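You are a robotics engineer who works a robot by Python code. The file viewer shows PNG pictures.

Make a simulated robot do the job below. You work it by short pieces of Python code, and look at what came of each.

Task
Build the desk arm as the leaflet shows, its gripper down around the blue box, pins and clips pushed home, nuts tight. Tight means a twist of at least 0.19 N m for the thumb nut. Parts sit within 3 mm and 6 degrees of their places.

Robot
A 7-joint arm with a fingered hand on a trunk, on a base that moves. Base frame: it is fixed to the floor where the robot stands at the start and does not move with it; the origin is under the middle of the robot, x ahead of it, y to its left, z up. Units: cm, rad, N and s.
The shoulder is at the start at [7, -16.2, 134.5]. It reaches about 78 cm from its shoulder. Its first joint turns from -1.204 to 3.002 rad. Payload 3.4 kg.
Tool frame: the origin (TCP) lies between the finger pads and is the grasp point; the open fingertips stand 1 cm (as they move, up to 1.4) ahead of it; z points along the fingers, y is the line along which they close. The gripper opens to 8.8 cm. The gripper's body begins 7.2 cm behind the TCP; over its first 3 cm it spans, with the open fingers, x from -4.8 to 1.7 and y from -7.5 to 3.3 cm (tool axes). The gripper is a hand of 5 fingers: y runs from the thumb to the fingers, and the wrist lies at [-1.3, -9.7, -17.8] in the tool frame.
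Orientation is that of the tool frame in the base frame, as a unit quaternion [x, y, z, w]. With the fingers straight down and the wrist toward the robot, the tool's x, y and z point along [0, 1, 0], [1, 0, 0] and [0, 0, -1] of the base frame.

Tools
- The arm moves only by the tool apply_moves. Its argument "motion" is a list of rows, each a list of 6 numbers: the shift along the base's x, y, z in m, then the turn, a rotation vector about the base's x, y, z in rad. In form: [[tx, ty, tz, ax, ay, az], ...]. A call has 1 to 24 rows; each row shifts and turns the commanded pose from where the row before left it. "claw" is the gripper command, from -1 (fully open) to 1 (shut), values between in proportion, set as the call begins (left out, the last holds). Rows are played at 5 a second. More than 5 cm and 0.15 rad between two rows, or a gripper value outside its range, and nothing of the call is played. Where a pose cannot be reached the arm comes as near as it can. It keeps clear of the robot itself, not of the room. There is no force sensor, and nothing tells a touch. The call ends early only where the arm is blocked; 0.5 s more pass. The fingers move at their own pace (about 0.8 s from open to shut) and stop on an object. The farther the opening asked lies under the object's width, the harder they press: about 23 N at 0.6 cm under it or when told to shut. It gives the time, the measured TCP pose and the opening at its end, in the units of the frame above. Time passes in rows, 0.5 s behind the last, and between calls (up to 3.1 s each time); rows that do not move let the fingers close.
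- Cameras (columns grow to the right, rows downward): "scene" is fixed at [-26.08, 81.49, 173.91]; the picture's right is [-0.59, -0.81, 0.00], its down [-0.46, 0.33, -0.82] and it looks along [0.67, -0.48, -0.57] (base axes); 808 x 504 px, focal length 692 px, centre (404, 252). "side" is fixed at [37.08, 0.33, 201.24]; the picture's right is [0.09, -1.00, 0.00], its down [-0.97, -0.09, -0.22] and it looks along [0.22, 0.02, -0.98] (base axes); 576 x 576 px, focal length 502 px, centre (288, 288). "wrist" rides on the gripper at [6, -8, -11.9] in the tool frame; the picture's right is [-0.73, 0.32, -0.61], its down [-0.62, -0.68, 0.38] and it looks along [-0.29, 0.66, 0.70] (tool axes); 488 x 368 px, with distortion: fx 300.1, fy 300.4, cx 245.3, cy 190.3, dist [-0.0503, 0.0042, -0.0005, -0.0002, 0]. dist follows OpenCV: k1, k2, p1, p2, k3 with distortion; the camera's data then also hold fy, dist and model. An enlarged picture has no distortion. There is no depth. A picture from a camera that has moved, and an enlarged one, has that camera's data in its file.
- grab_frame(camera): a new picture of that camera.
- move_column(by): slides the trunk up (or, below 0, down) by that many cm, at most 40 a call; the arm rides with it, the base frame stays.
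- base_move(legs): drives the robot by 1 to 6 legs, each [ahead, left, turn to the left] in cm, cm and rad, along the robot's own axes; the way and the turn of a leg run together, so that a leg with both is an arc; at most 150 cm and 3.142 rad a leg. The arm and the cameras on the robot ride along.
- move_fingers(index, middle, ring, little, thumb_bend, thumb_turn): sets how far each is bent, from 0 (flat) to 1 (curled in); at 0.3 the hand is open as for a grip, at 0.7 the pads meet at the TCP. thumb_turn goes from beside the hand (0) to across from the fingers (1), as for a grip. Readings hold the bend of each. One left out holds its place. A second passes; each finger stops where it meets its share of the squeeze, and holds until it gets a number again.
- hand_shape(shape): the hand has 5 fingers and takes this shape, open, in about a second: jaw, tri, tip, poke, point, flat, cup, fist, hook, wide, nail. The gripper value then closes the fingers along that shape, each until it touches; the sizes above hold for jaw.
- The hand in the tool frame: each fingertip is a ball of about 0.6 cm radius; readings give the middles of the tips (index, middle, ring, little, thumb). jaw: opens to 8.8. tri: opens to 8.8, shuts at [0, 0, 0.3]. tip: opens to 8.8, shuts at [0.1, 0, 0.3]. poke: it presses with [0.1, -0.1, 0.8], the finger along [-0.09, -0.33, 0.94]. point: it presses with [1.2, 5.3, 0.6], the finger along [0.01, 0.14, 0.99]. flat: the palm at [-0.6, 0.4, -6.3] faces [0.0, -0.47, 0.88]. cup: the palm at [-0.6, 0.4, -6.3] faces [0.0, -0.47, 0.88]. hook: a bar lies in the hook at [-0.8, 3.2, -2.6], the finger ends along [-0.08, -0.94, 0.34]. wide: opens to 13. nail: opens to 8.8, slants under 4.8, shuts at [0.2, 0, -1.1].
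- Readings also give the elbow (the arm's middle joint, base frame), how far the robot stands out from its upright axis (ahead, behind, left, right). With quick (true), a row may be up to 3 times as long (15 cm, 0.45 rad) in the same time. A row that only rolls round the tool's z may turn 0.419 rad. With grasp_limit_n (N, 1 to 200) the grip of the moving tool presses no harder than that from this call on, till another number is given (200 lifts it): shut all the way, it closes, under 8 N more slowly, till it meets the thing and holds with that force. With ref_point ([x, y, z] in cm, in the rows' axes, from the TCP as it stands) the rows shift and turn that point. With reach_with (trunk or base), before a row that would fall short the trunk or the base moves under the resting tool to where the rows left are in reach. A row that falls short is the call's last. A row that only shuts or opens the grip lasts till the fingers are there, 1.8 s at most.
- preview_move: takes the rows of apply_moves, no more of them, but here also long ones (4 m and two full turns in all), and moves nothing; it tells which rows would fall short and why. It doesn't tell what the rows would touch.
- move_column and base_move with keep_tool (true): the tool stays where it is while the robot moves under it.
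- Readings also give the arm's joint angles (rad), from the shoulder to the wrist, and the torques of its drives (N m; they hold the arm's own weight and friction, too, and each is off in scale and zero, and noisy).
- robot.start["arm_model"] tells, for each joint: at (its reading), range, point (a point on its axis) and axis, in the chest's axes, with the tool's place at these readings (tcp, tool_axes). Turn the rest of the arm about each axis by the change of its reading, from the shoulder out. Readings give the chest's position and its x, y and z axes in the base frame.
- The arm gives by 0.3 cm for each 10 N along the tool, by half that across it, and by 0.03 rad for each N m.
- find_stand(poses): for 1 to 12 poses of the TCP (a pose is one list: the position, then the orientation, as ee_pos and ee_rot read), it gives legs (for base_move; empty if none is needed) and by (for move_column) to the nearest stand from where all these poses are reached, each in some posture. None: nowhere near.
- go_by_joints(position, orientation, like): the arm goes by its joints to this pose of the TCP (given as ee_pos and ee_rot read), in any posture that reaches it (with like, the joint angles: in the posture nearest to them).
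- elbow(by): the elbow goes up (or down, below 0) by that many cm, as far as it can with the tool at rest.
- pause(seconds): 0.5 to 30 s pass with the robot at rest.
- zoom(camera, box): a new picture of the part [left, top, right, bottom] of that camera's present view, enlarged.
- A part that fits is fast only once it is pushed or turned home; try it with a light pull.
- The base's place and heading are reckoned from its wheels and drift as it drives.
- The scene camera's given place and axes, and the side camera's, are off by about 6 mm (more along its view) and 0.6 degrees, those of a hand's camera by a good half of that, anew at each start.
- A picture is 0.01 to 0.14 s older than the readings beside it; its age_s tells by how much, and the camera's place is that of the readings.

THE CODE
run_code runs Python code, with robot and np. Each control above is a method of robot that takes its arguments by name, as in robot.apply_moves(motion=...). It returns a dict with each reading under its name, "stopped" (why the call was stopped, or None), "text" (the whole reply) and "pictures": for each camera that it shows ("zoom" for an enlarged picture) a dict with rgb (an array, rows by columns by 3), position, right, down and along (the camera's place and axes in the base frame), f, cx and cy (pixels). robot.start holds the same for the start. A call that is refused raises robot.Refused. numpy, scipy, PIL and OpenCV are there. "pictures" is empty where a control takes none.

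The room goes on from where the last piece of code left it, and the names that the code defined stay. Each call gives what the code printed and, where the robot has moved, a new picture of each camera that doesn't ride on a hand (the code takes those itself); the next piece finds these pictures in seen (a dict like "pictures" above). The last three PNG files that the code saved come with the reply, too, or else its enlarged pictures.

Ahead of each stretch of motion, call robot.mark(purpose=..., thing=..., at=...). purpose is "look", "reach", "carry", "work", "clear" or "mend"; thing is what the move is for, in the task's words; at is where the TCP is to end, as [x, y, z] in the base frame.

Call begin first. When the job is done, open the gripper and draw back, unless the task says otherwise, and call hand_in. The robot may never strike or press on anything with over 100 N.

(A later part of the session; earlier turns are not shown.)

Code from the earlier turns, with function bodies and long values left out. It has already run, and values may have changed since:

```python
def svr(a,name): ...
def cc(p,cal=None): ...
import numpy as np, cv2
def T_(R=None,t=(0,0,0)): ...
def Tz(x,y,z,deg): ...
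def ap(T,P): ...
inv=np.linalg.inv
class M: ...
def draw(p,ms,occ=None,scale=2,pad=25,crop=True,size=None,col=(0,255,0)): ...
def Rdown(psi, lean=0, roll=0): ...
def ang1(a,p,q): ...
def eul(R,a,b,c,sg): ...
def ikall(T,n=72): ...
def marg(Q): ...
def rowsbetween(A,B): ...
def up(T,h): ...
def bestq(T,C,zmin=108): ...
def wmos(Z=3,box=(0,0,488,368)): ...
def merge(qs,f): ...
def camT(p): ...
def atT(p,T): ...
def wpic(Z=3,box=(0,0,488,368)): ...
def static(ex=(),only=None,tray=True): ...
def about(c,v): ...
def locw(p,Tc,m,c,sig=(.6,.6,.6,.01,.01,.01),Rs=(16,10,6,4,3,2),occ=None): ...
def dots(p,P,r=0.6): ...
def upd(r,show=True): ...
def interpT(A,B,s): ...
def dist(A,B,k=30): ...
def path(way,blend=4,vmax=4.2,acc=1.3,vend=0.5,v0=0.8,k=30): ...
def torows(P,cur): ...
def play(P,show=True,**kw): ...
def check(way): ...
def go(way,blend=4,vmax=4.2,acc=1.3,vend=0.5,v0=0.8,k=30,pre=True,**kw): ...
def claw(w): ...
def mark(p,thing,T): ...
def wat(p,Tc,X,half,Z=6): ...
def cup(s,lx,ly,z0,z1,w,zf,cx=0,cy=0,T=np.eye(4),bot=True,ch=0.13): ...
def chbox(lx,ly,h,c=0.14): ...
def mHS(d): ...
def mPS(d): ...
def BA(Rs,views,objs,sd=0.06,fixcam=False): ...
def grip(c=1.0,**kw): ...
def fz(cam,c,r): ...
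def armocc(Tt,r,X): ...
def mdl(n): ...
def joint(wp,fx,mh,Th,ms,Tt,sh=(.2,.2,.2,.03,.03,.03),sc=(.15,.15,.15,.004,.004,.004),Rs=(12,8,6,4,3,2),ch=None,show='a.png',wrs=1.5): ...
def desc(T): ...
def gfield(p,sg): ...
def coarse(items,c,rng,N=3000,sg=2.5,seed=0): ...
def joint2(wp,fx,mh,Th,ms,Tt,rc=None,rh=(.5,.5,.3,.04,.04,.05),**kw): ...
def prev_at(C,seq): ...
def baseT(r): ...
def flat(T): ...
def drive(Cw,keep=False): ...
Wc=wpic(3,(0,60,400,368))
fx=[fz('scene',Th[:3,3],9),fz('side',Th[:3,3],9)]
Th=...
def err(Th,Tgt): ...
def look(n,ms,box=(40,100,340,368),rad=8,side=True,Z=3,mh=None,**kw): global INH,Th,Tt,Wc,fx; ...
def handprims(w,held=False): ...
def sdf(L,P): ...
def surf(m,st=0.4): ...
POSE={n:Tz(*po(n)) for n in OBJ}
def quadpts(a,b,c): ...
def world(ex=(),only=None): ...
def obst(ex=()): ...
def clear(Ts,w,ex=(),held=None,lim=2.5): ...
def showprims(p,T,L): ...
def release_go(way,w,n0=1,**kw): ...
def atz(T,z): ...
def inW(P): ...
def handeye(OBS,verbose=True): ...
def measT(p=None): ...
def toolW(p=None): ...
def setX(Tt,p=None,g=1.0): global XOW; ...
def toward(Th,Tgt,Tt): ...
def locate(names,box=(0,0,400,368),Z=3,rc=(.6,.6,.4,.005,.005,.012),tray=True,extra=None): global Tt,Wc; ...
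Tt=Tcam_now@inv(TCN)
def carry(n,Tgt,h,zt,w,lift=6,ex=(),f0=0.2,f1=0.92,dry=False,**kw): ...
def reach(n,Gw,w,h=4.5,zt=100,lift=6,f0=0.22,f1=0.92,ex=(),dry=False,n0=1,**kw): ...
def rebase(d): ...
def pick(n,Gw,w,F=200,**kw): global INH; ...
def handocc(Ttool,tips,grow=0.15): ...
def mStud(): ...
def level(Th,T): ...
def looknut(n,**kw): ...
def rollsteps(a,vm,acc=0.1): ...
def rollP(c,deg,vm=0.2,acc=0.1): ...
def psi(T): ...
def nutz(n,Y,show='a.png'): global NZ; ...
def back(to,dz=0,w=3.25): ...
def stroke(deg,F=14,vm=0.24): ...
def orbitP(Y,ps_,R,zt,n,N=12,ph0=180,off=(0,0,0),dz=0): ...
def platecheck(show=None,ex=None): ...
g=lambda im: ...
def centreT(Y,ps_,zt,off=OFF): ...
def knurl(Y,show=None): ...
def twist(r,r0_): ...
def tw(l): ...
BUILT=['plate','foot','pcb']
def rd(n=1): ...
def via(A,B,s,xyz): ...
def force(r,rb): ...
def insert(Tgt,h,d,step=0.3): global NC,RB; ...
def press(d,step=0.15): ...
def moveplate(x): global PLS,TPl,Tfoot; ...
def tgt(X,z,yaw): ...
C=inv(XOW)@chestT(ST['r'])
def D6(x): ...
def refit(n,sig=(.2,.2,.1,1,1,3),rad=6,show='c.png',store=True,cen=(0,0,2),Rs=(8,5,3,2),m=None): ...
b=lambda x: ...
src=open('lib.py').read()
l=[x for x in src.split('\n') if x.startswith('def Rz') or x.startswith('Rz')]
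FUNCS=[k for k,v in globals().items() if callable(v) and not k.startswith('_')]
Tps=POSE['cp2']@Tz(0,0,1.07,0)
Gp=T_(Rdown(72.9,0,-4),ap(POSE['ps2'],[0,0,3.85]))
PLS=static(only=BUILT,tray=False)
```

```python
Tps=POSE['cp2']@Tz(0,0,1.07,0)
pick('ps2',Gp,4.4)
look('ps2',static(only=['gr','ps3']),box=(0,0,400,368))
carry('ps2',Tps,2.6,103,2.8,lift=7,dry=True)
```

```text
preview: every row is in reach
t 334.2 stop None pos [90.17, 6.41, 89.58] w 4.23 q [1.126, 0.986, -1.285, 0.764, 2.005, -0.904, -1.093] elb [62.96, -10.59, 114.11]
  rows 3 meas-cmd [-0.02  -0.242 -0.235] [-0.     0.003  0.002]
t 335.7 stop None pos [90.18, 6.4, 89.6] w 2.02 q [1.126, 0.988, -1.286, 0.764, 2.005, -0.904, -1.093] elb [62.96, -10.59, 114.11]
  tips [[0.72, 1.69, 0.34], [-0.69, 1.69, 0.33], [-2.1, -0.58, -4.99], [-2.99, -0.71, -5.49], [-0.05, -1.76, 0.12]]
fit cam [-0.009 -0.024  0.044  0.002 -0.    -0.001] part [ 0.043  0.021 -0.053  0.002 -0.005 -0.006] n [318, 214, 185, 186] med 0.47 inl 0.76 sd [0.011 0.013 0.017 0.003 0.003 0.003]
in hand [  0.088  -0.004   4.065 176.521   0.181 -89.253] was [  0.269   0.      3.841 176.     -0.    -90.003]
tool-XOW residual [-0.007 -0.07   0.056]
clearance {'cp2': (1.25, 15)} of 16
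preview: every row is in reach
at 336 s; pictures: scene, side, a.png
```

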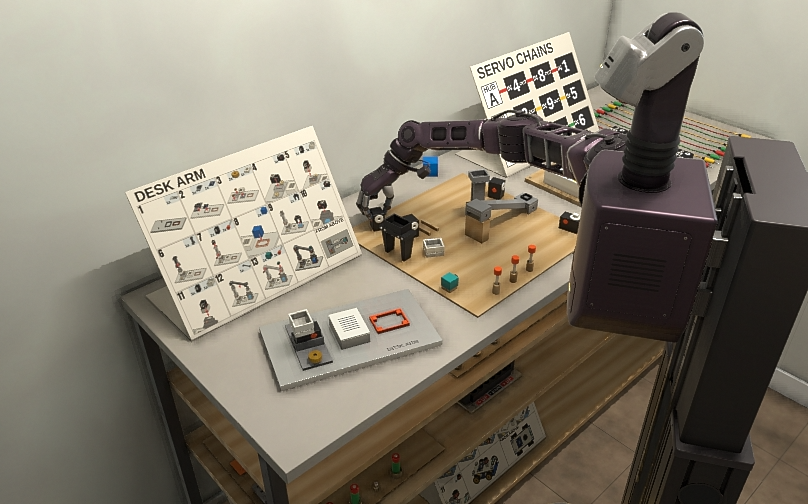

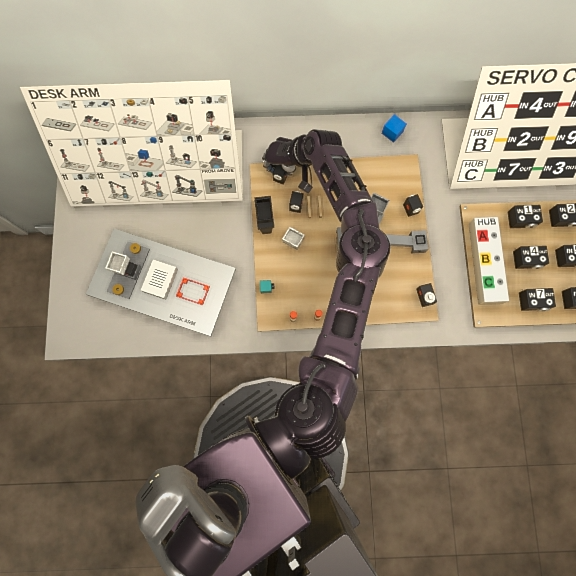

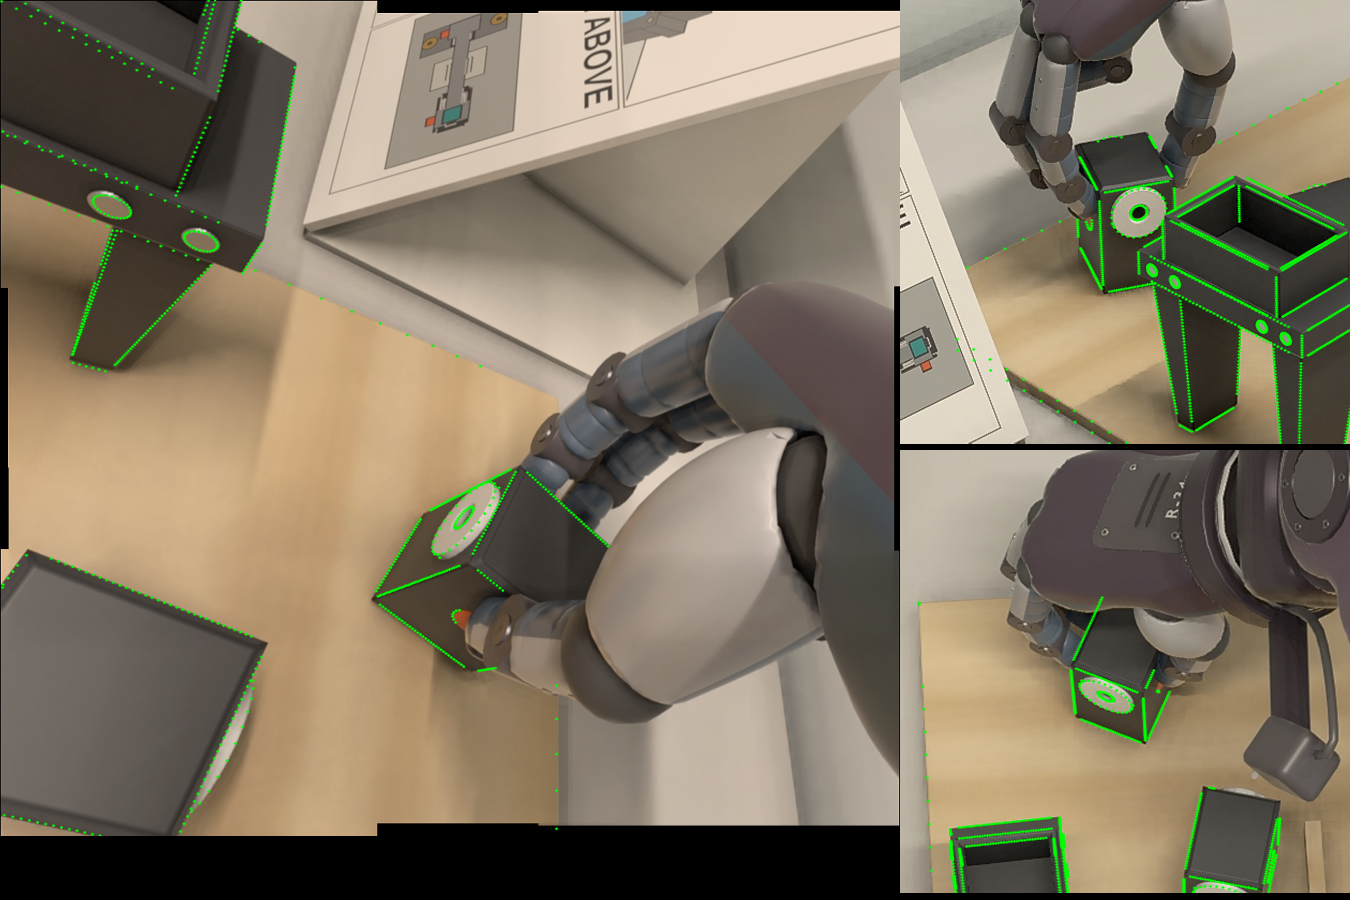

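```python
WG1=(Wc,Tt.copy())
carry('ps2',Tps,2.6,103,2.8,lift=7)
look('ps2',PLS,box=(0,0,400,368));err(Th,Tps)
```

```text
clearance {'cp2': (1.25, 15)} of 16
preview: every row is in reach
t 339.4 stop None pos [63.52, 41.07, 98.16] w 1.85 q [1.457, 0.492, -1.588, 1.564, 1.107, -0.935, 0.52] elb [63.25, 5.47, 117.76]
  rows 16 meas-cmd [-0.092  0.088 -0.208] [ 0.003  0.005 -0.001]
fit cam [ 0.011 -0.022 -0.006  0.002 -0.    -0.001] part [-0.02   0.02  -0.022  0.001  0.005 -0.003] n [890, 218, 215, 8] med 0.43 inl 0.83 sd [0.014 0.011 0.022 0.003 0.003 0.003]
in hand [  0.22   -0.058   4.041 176.111   0.408 -89.373] was [  0.088  -0.004   4.065 176.521   0.181 -89.253]
tool-XOW residual [ 0.061  0.068 -0.1  ]
error in target frame (cm,deg) [-0.134 -0.224  2.313 -0.714  0.079 -0.021]
at 339 s; pictures: scene, side, a.png
```

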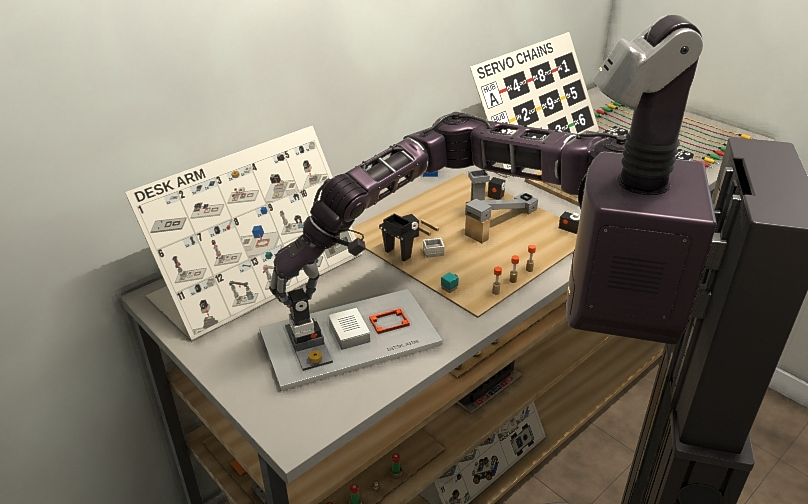

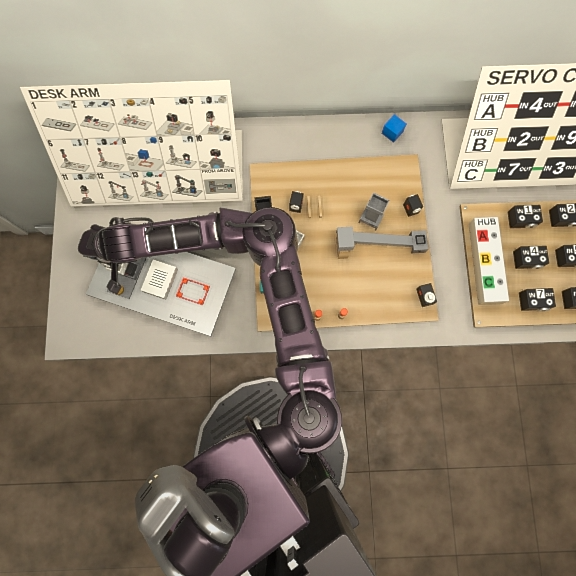

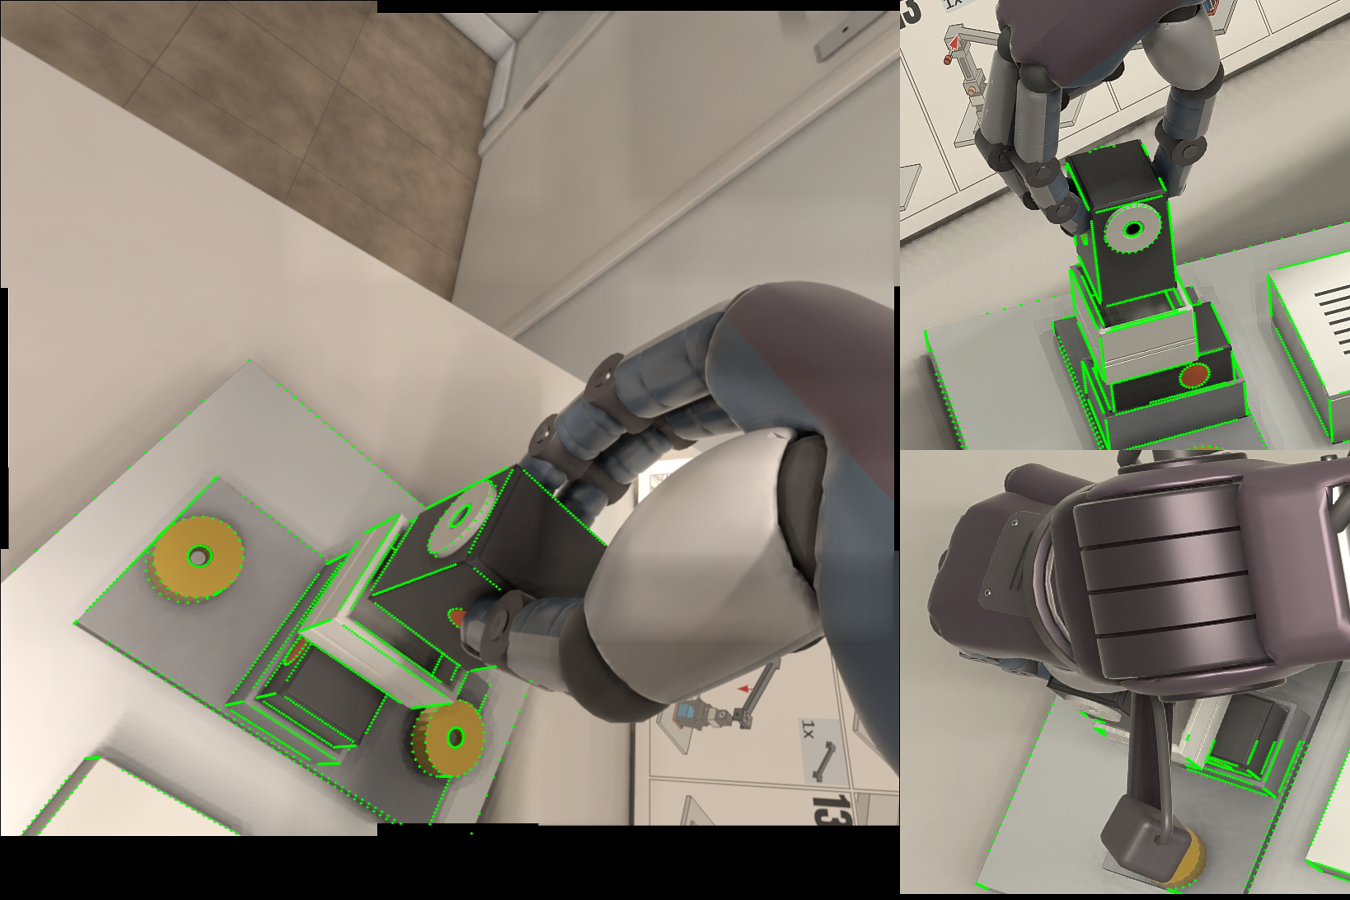

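```python
mark('work','pivot servo',toward(Th,Tps,Tt))
insert(Tps,1.7,0.15,step=0.3)
look('ps2',PLS,box=(0,0,400,368));err(Th,Tps)
```

```text
t 341.5 stop None pos [63.75, 40.77, 95.78] w 1.81 q [1.414, 0.497, -1.602, 1.562, 1.044, -0.904, 0.534] elb [63.31, 5.15, 116.82]
  rows 9 meas-cmd [-0.016 -0.054 -0.125] [ 0.008  0.005 -0.004]
force on things (N) [-0.3  0.5 -2.4] moment [-0.06 -0.03  0.02]
fit cam [ 0.004  0.029 -0.027 -0.004 -0.002 -0.002] part [ 0.047 -0.     0.031  0.004 -0.015  0.005] n [835, 164, 179, 0] med 0.42 inl 0.81 sd [0.019 0.018 0.022 0.005 0.004 0.004]
in hand [  0.224  -0.105   3.875 176.623  -0.389 -89.339] was [  0.22   -0.058   4.041 176.111   0.408 -89.373]
tool-XOW residual [-0.08   0.125 -0.092]
error in target frame (cm,deg) [ 0.136  0.059  0.224  0.911  0.493 -0.034]
at 342 s; pictures: scene, side, a.png
```

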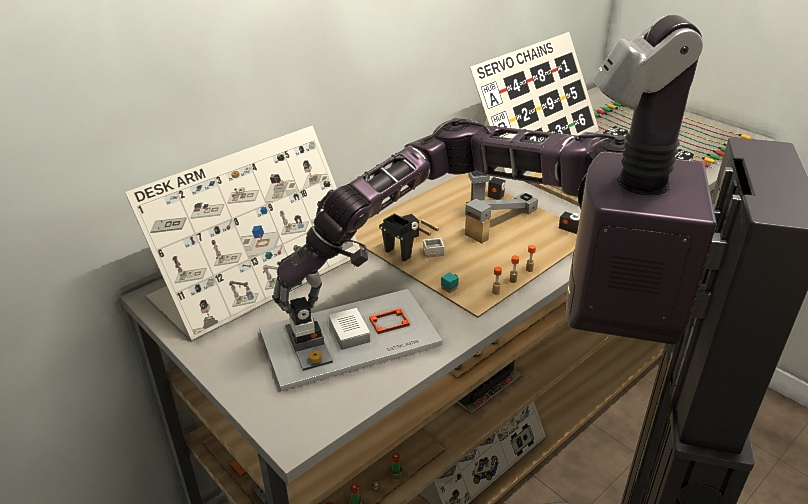

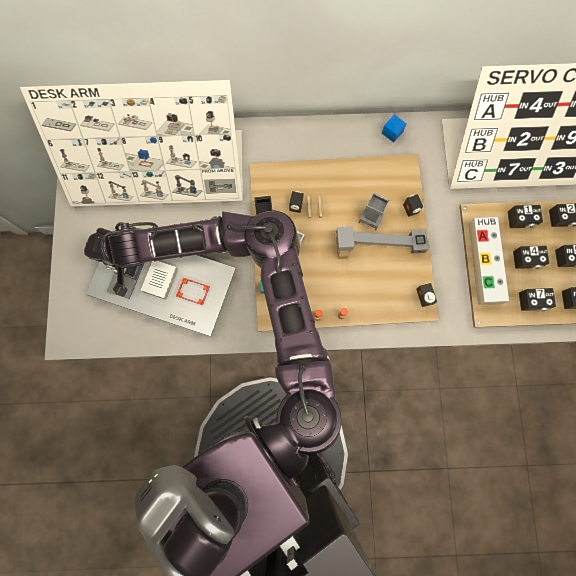

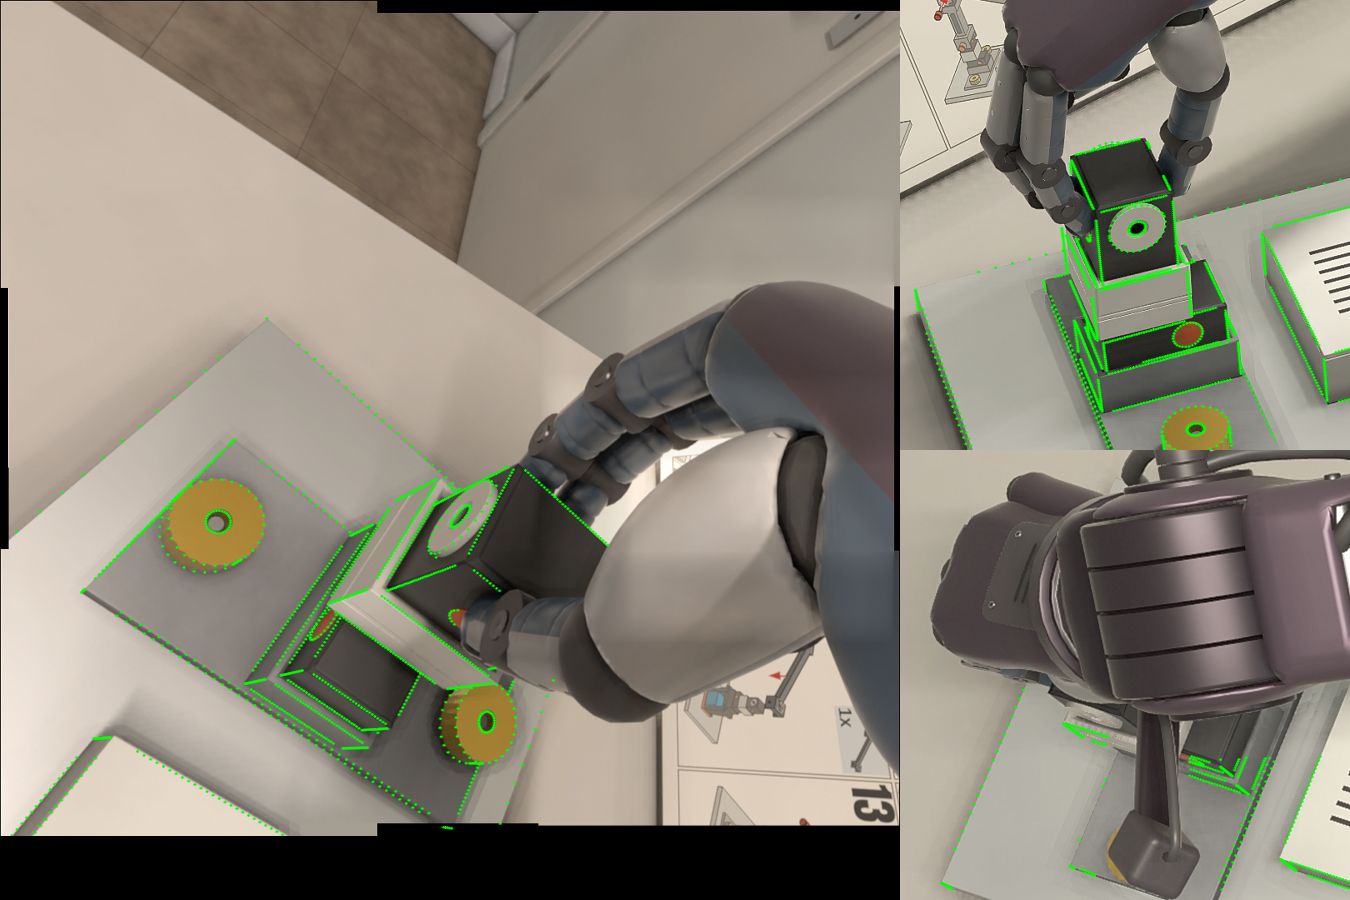

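```python
INH=D6(np.array([0.2,-0.05,4.04,176.2,0.3,-89.37]))
press(0.65)
look('ps2',PLS,box=(0,0,400,368),rh=(.08,.08,.08,.02,.02,.02));err(Th,Tps)
svr(draw(cc(fx[0]),[mdl('ps2').moved(Th),mdl('cp2').moved(POSE['cp2'])],crop=False,size=1100),'b.png')
```

```text
t 342.5 stop None pos [63.85, 40.76, 95.7] w 1.82 q [1.407, 0.492, -1.6, 1.555, 1.037, -0.899, 0.536] elb [63.38, 5.15, 116.68]
  rows 4 meas-cmd [ 0.084 -0.064  0.295] [ 0.012  0.002 -0.002]
force on things (N) [-1.1 -2.  -8.4] moment [-0.1  -0.09  0.11]
fit cam [-0.009 -0.025  0.012  0.002 -0.002 -0.002] part [ 0.034 -0.011  0.018 -0.008 -0.01  -0.004] n [877, 160, 159, 0] med 0.39 inl 0.81 sd [0.021 0.02  0.02  0.005 0.005 0.004]
in hand [  0.219  -0.115   3.916 175.782   1.068 -90.417] was [  0.2   -0.05   4.04 176.2    0.3  -89.37]
tool-XOW residual [-0.073  0.122 -0.088]
error in target frame (cm,deg) [ 0.043  0.034  0.019 -0.068 -0.172  0.898]
at 342 s; pictures: scene, side, a.png, b.png
```

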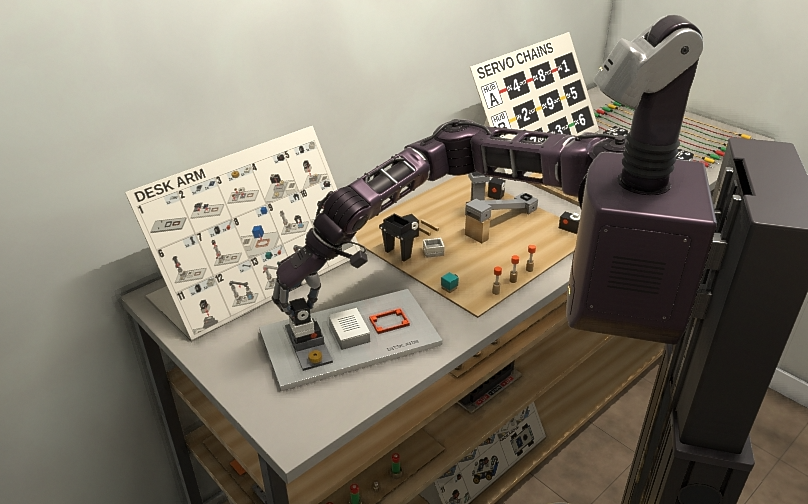

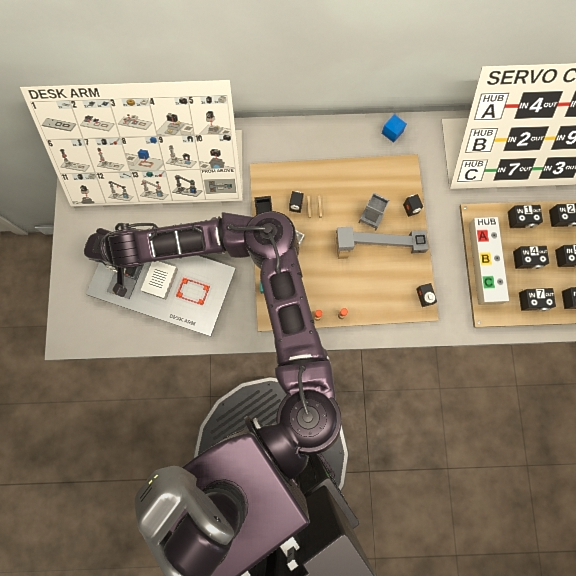

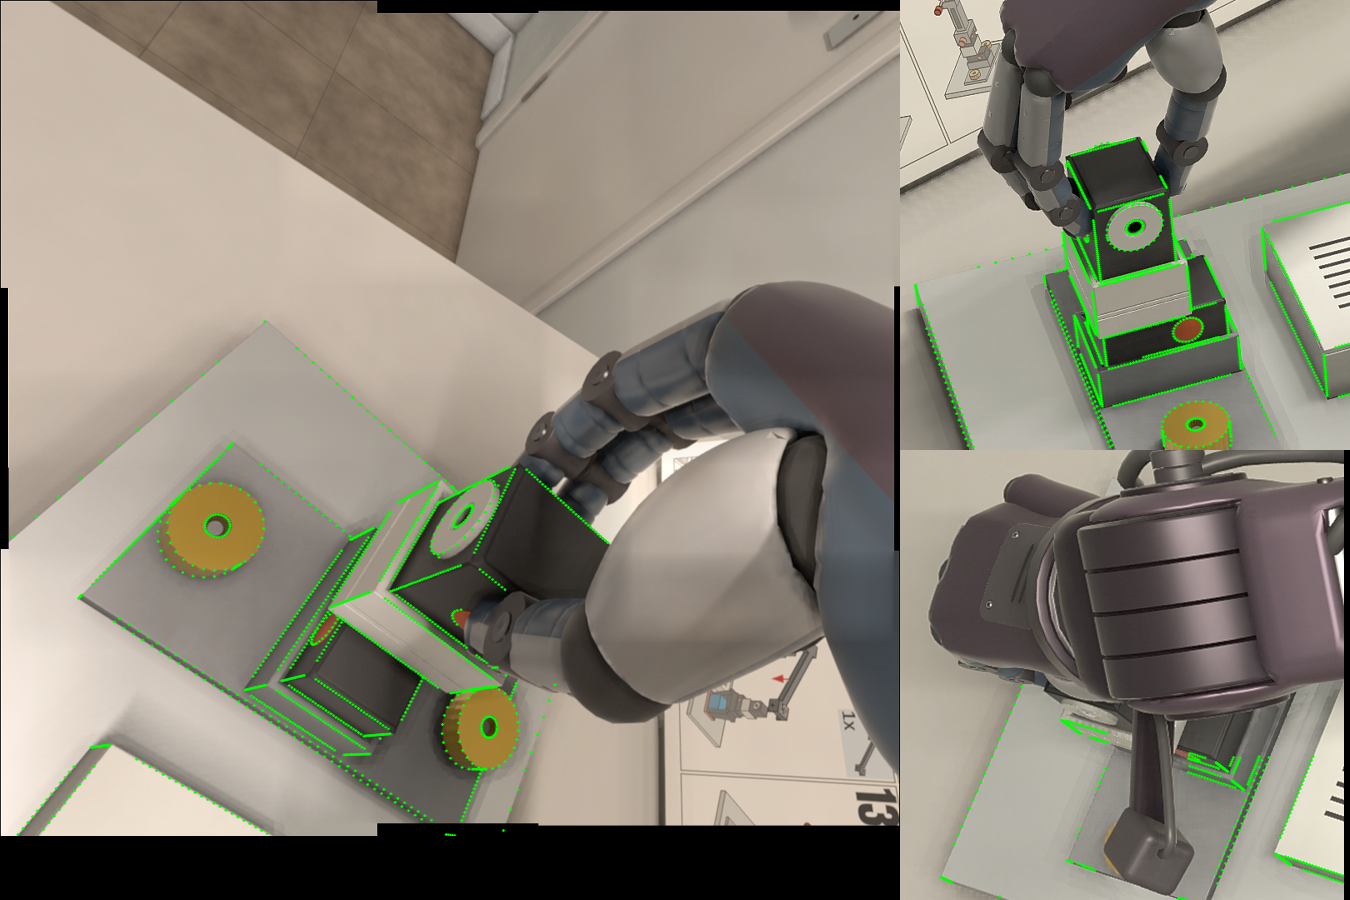

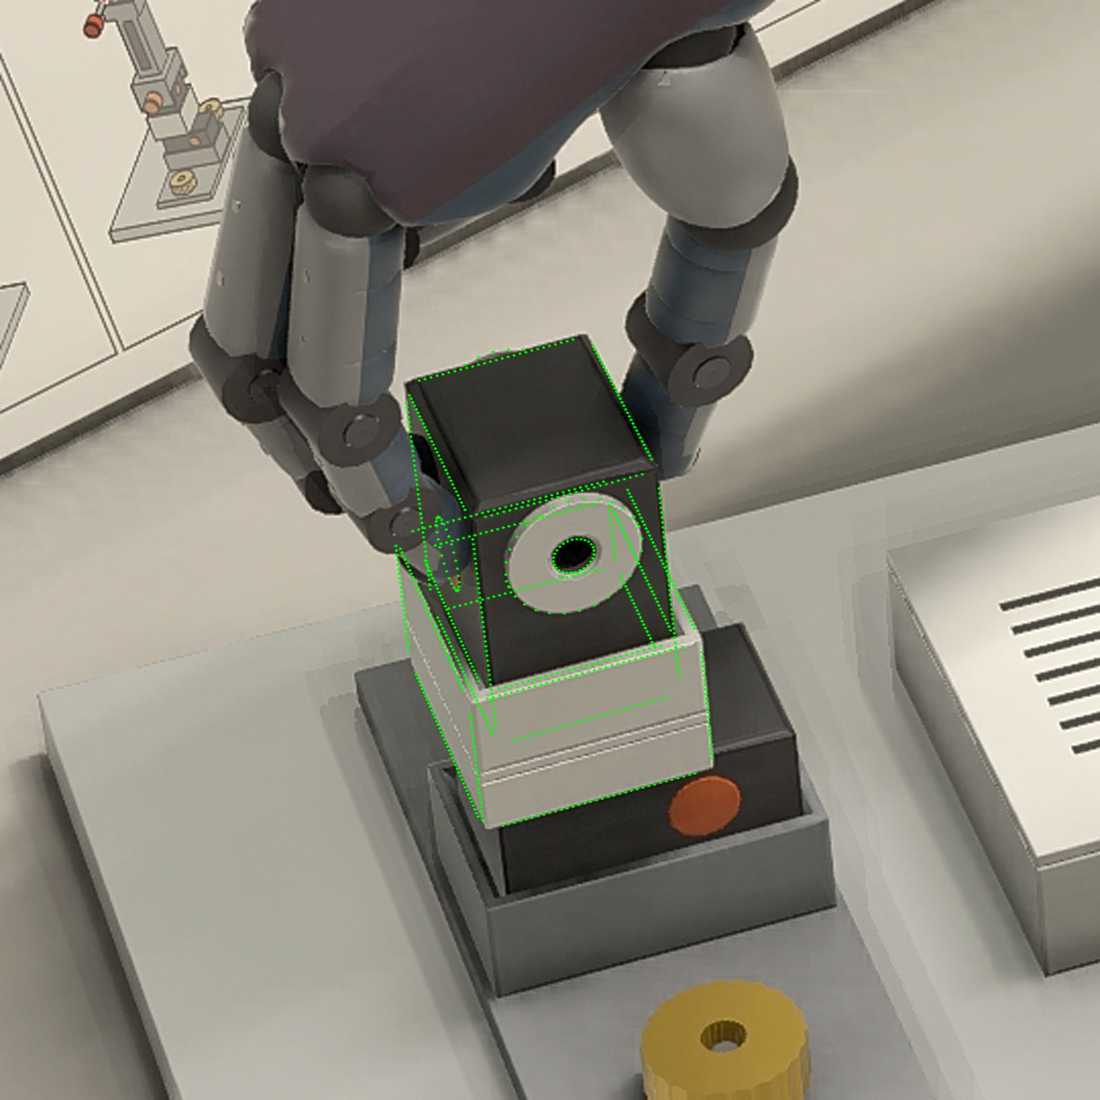

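```python
press(-0.35,0.35)
look('ps2',static(only=[b for b in BUILT if b not in('hsA','cp2')],tray=False),box=(0,0,400,368),rh=(.08,.08,.08,.02,.02,.02));err(Th,Tps)
svr(draw(cc(fx[0]),[M().add(mdl('ps2').moved(Tps)).add(mdl('cp2').moved(POSE['cp2'])).add(mdl('hsA').moved(POSE['hsA']))],crop=False,size=1100),'b.png')
```

```text
t 343.4 stop None pos [63.73, 40.67, 96.26] w 1.82 q [1.419, 0.497, -1.595, 1.567, 1.049, -0.915, 0.534] elb [63.54, 4.83, 116.84]
  rows 3 meas-cmd [-0.036 -0.154 -0.145] [ 0.004  0.005 -0.002]
force on things (N) [ 0.1  0.1 -0.5] moment [0.   0.06 0.14]
fit cam [-0.01  -0.008 -0.017  0.002 -0.002 -0.002] part [-0.009 -0.007 -0.008 -0.004 -0.001 -0.007] n [628, 207, 165, 0] med 0.38 inl 0.81 sd [0.021 0.015 0.028 0.004 0.005 0.003]
in hand [  0.241  -0.08    4.003 175.964   0.177 -90.538] was [  0.219  -0.115   3.916 175.782   1.068 -90.417]
tool-XOW residual [-0.027  0.108  0.017]
error in target frame (cm,deg) [0.17  0.024 0.507 0.1   0.298 1.049]
at 343 s; pictures: scene, side, a.png, b.png
```

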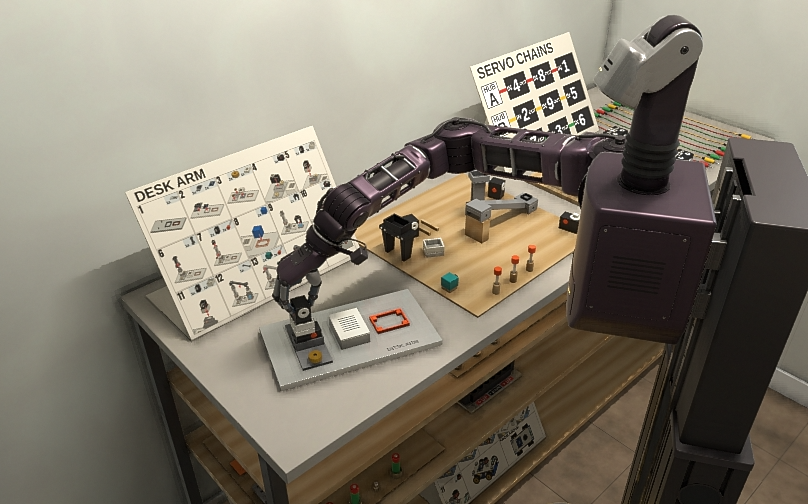

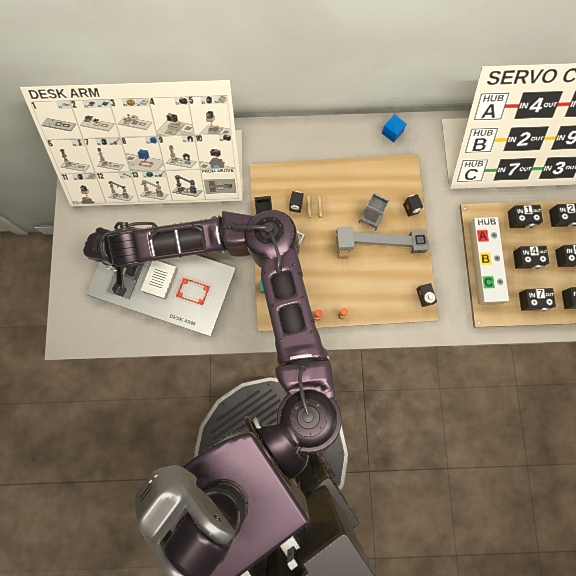

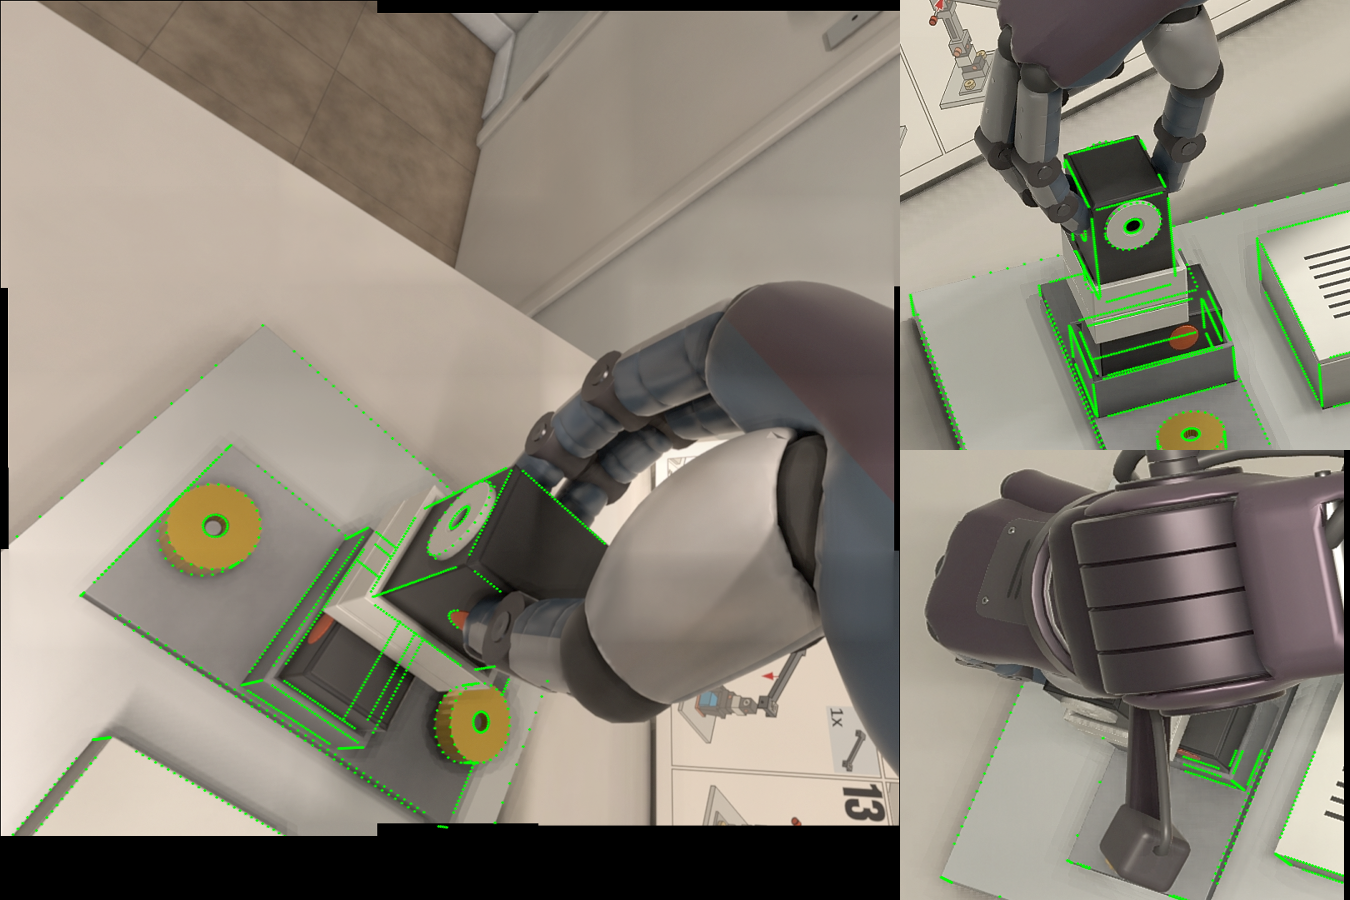

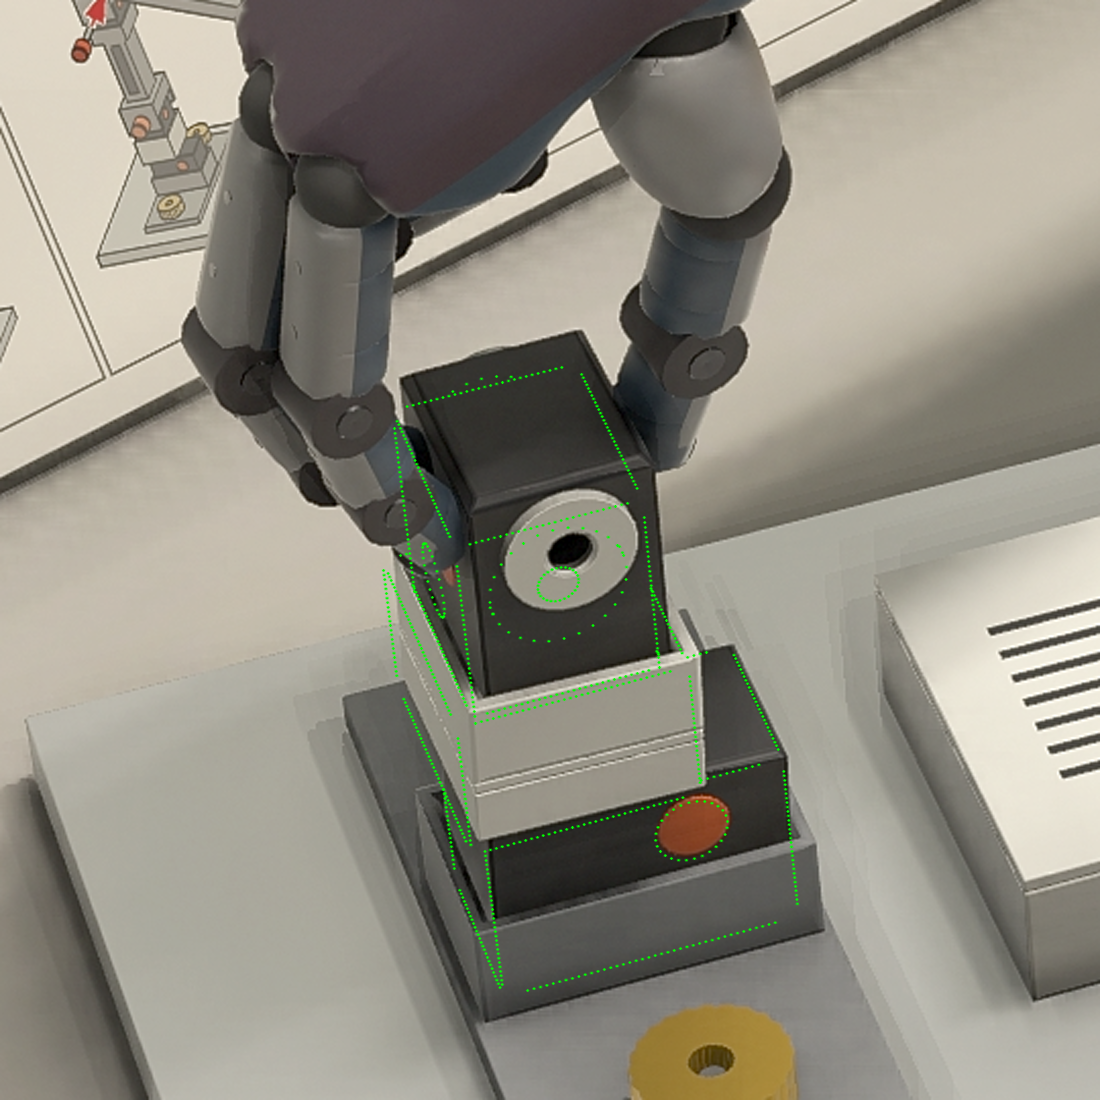

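```python
Tps0=tgt(-8.99,4.24+1.07,0.2)@Tz(0,-0.03,0,0)
insert(Tps0,0.3,0.45,step=0.25)
look('ps2',PLS,box=(0,0,400,368),rh=(.08,.08,.08,.02,.02,.02));err(Th,Tps0)
svr(draw(cc(fx[0]),[M().add(mdl('ps2').moved(Th)).add(mdl('cp2').moved(POSE['cp2'])).add(mdl('hsA').moved(POSE['hsA']))],crop=False,size=1100),'b.png')
```

```text
t 344.7 stop None pos [63.94, 40.9, 95.73] w 1.79 q [1.408, 0.482, -1.595, 1.541, 1.042, -0.922, 0.548] elb [63.15, 5.63, 116.75]
  rows 5 meas-cmd [ 0.079 -0.15   0.283] [ 0.004 -0.002  0.004]
force on things (N) [-0.6 -0.  -7.4] moment [-0.05 -0.13 -0.12]
fit cam [ 0.009  0.007  0.005 -0.001 -0.    -0.001] part [ 0.049 -0.017  0.025 -0.007 -0.016  0.001] n [847, 158, 177, 0] med 0.44 inl 0.78 sd [0.02  0.021 0.021 0.005 0.005 0.004]
in hand [  0.177  -0.093   3.88  176.666   0.347 -91.223] was [  0.241  -0.08    4.003 175.964   0.177 -90.538]
tool-XOW residual [-0.069  0.047 -0.056]
error in target frame (cm,deg) [ 0.066  0.107  0.057  1.11  -0.298  1.077]
at 345 s; pictures: scene, side, a.png, b.png
```

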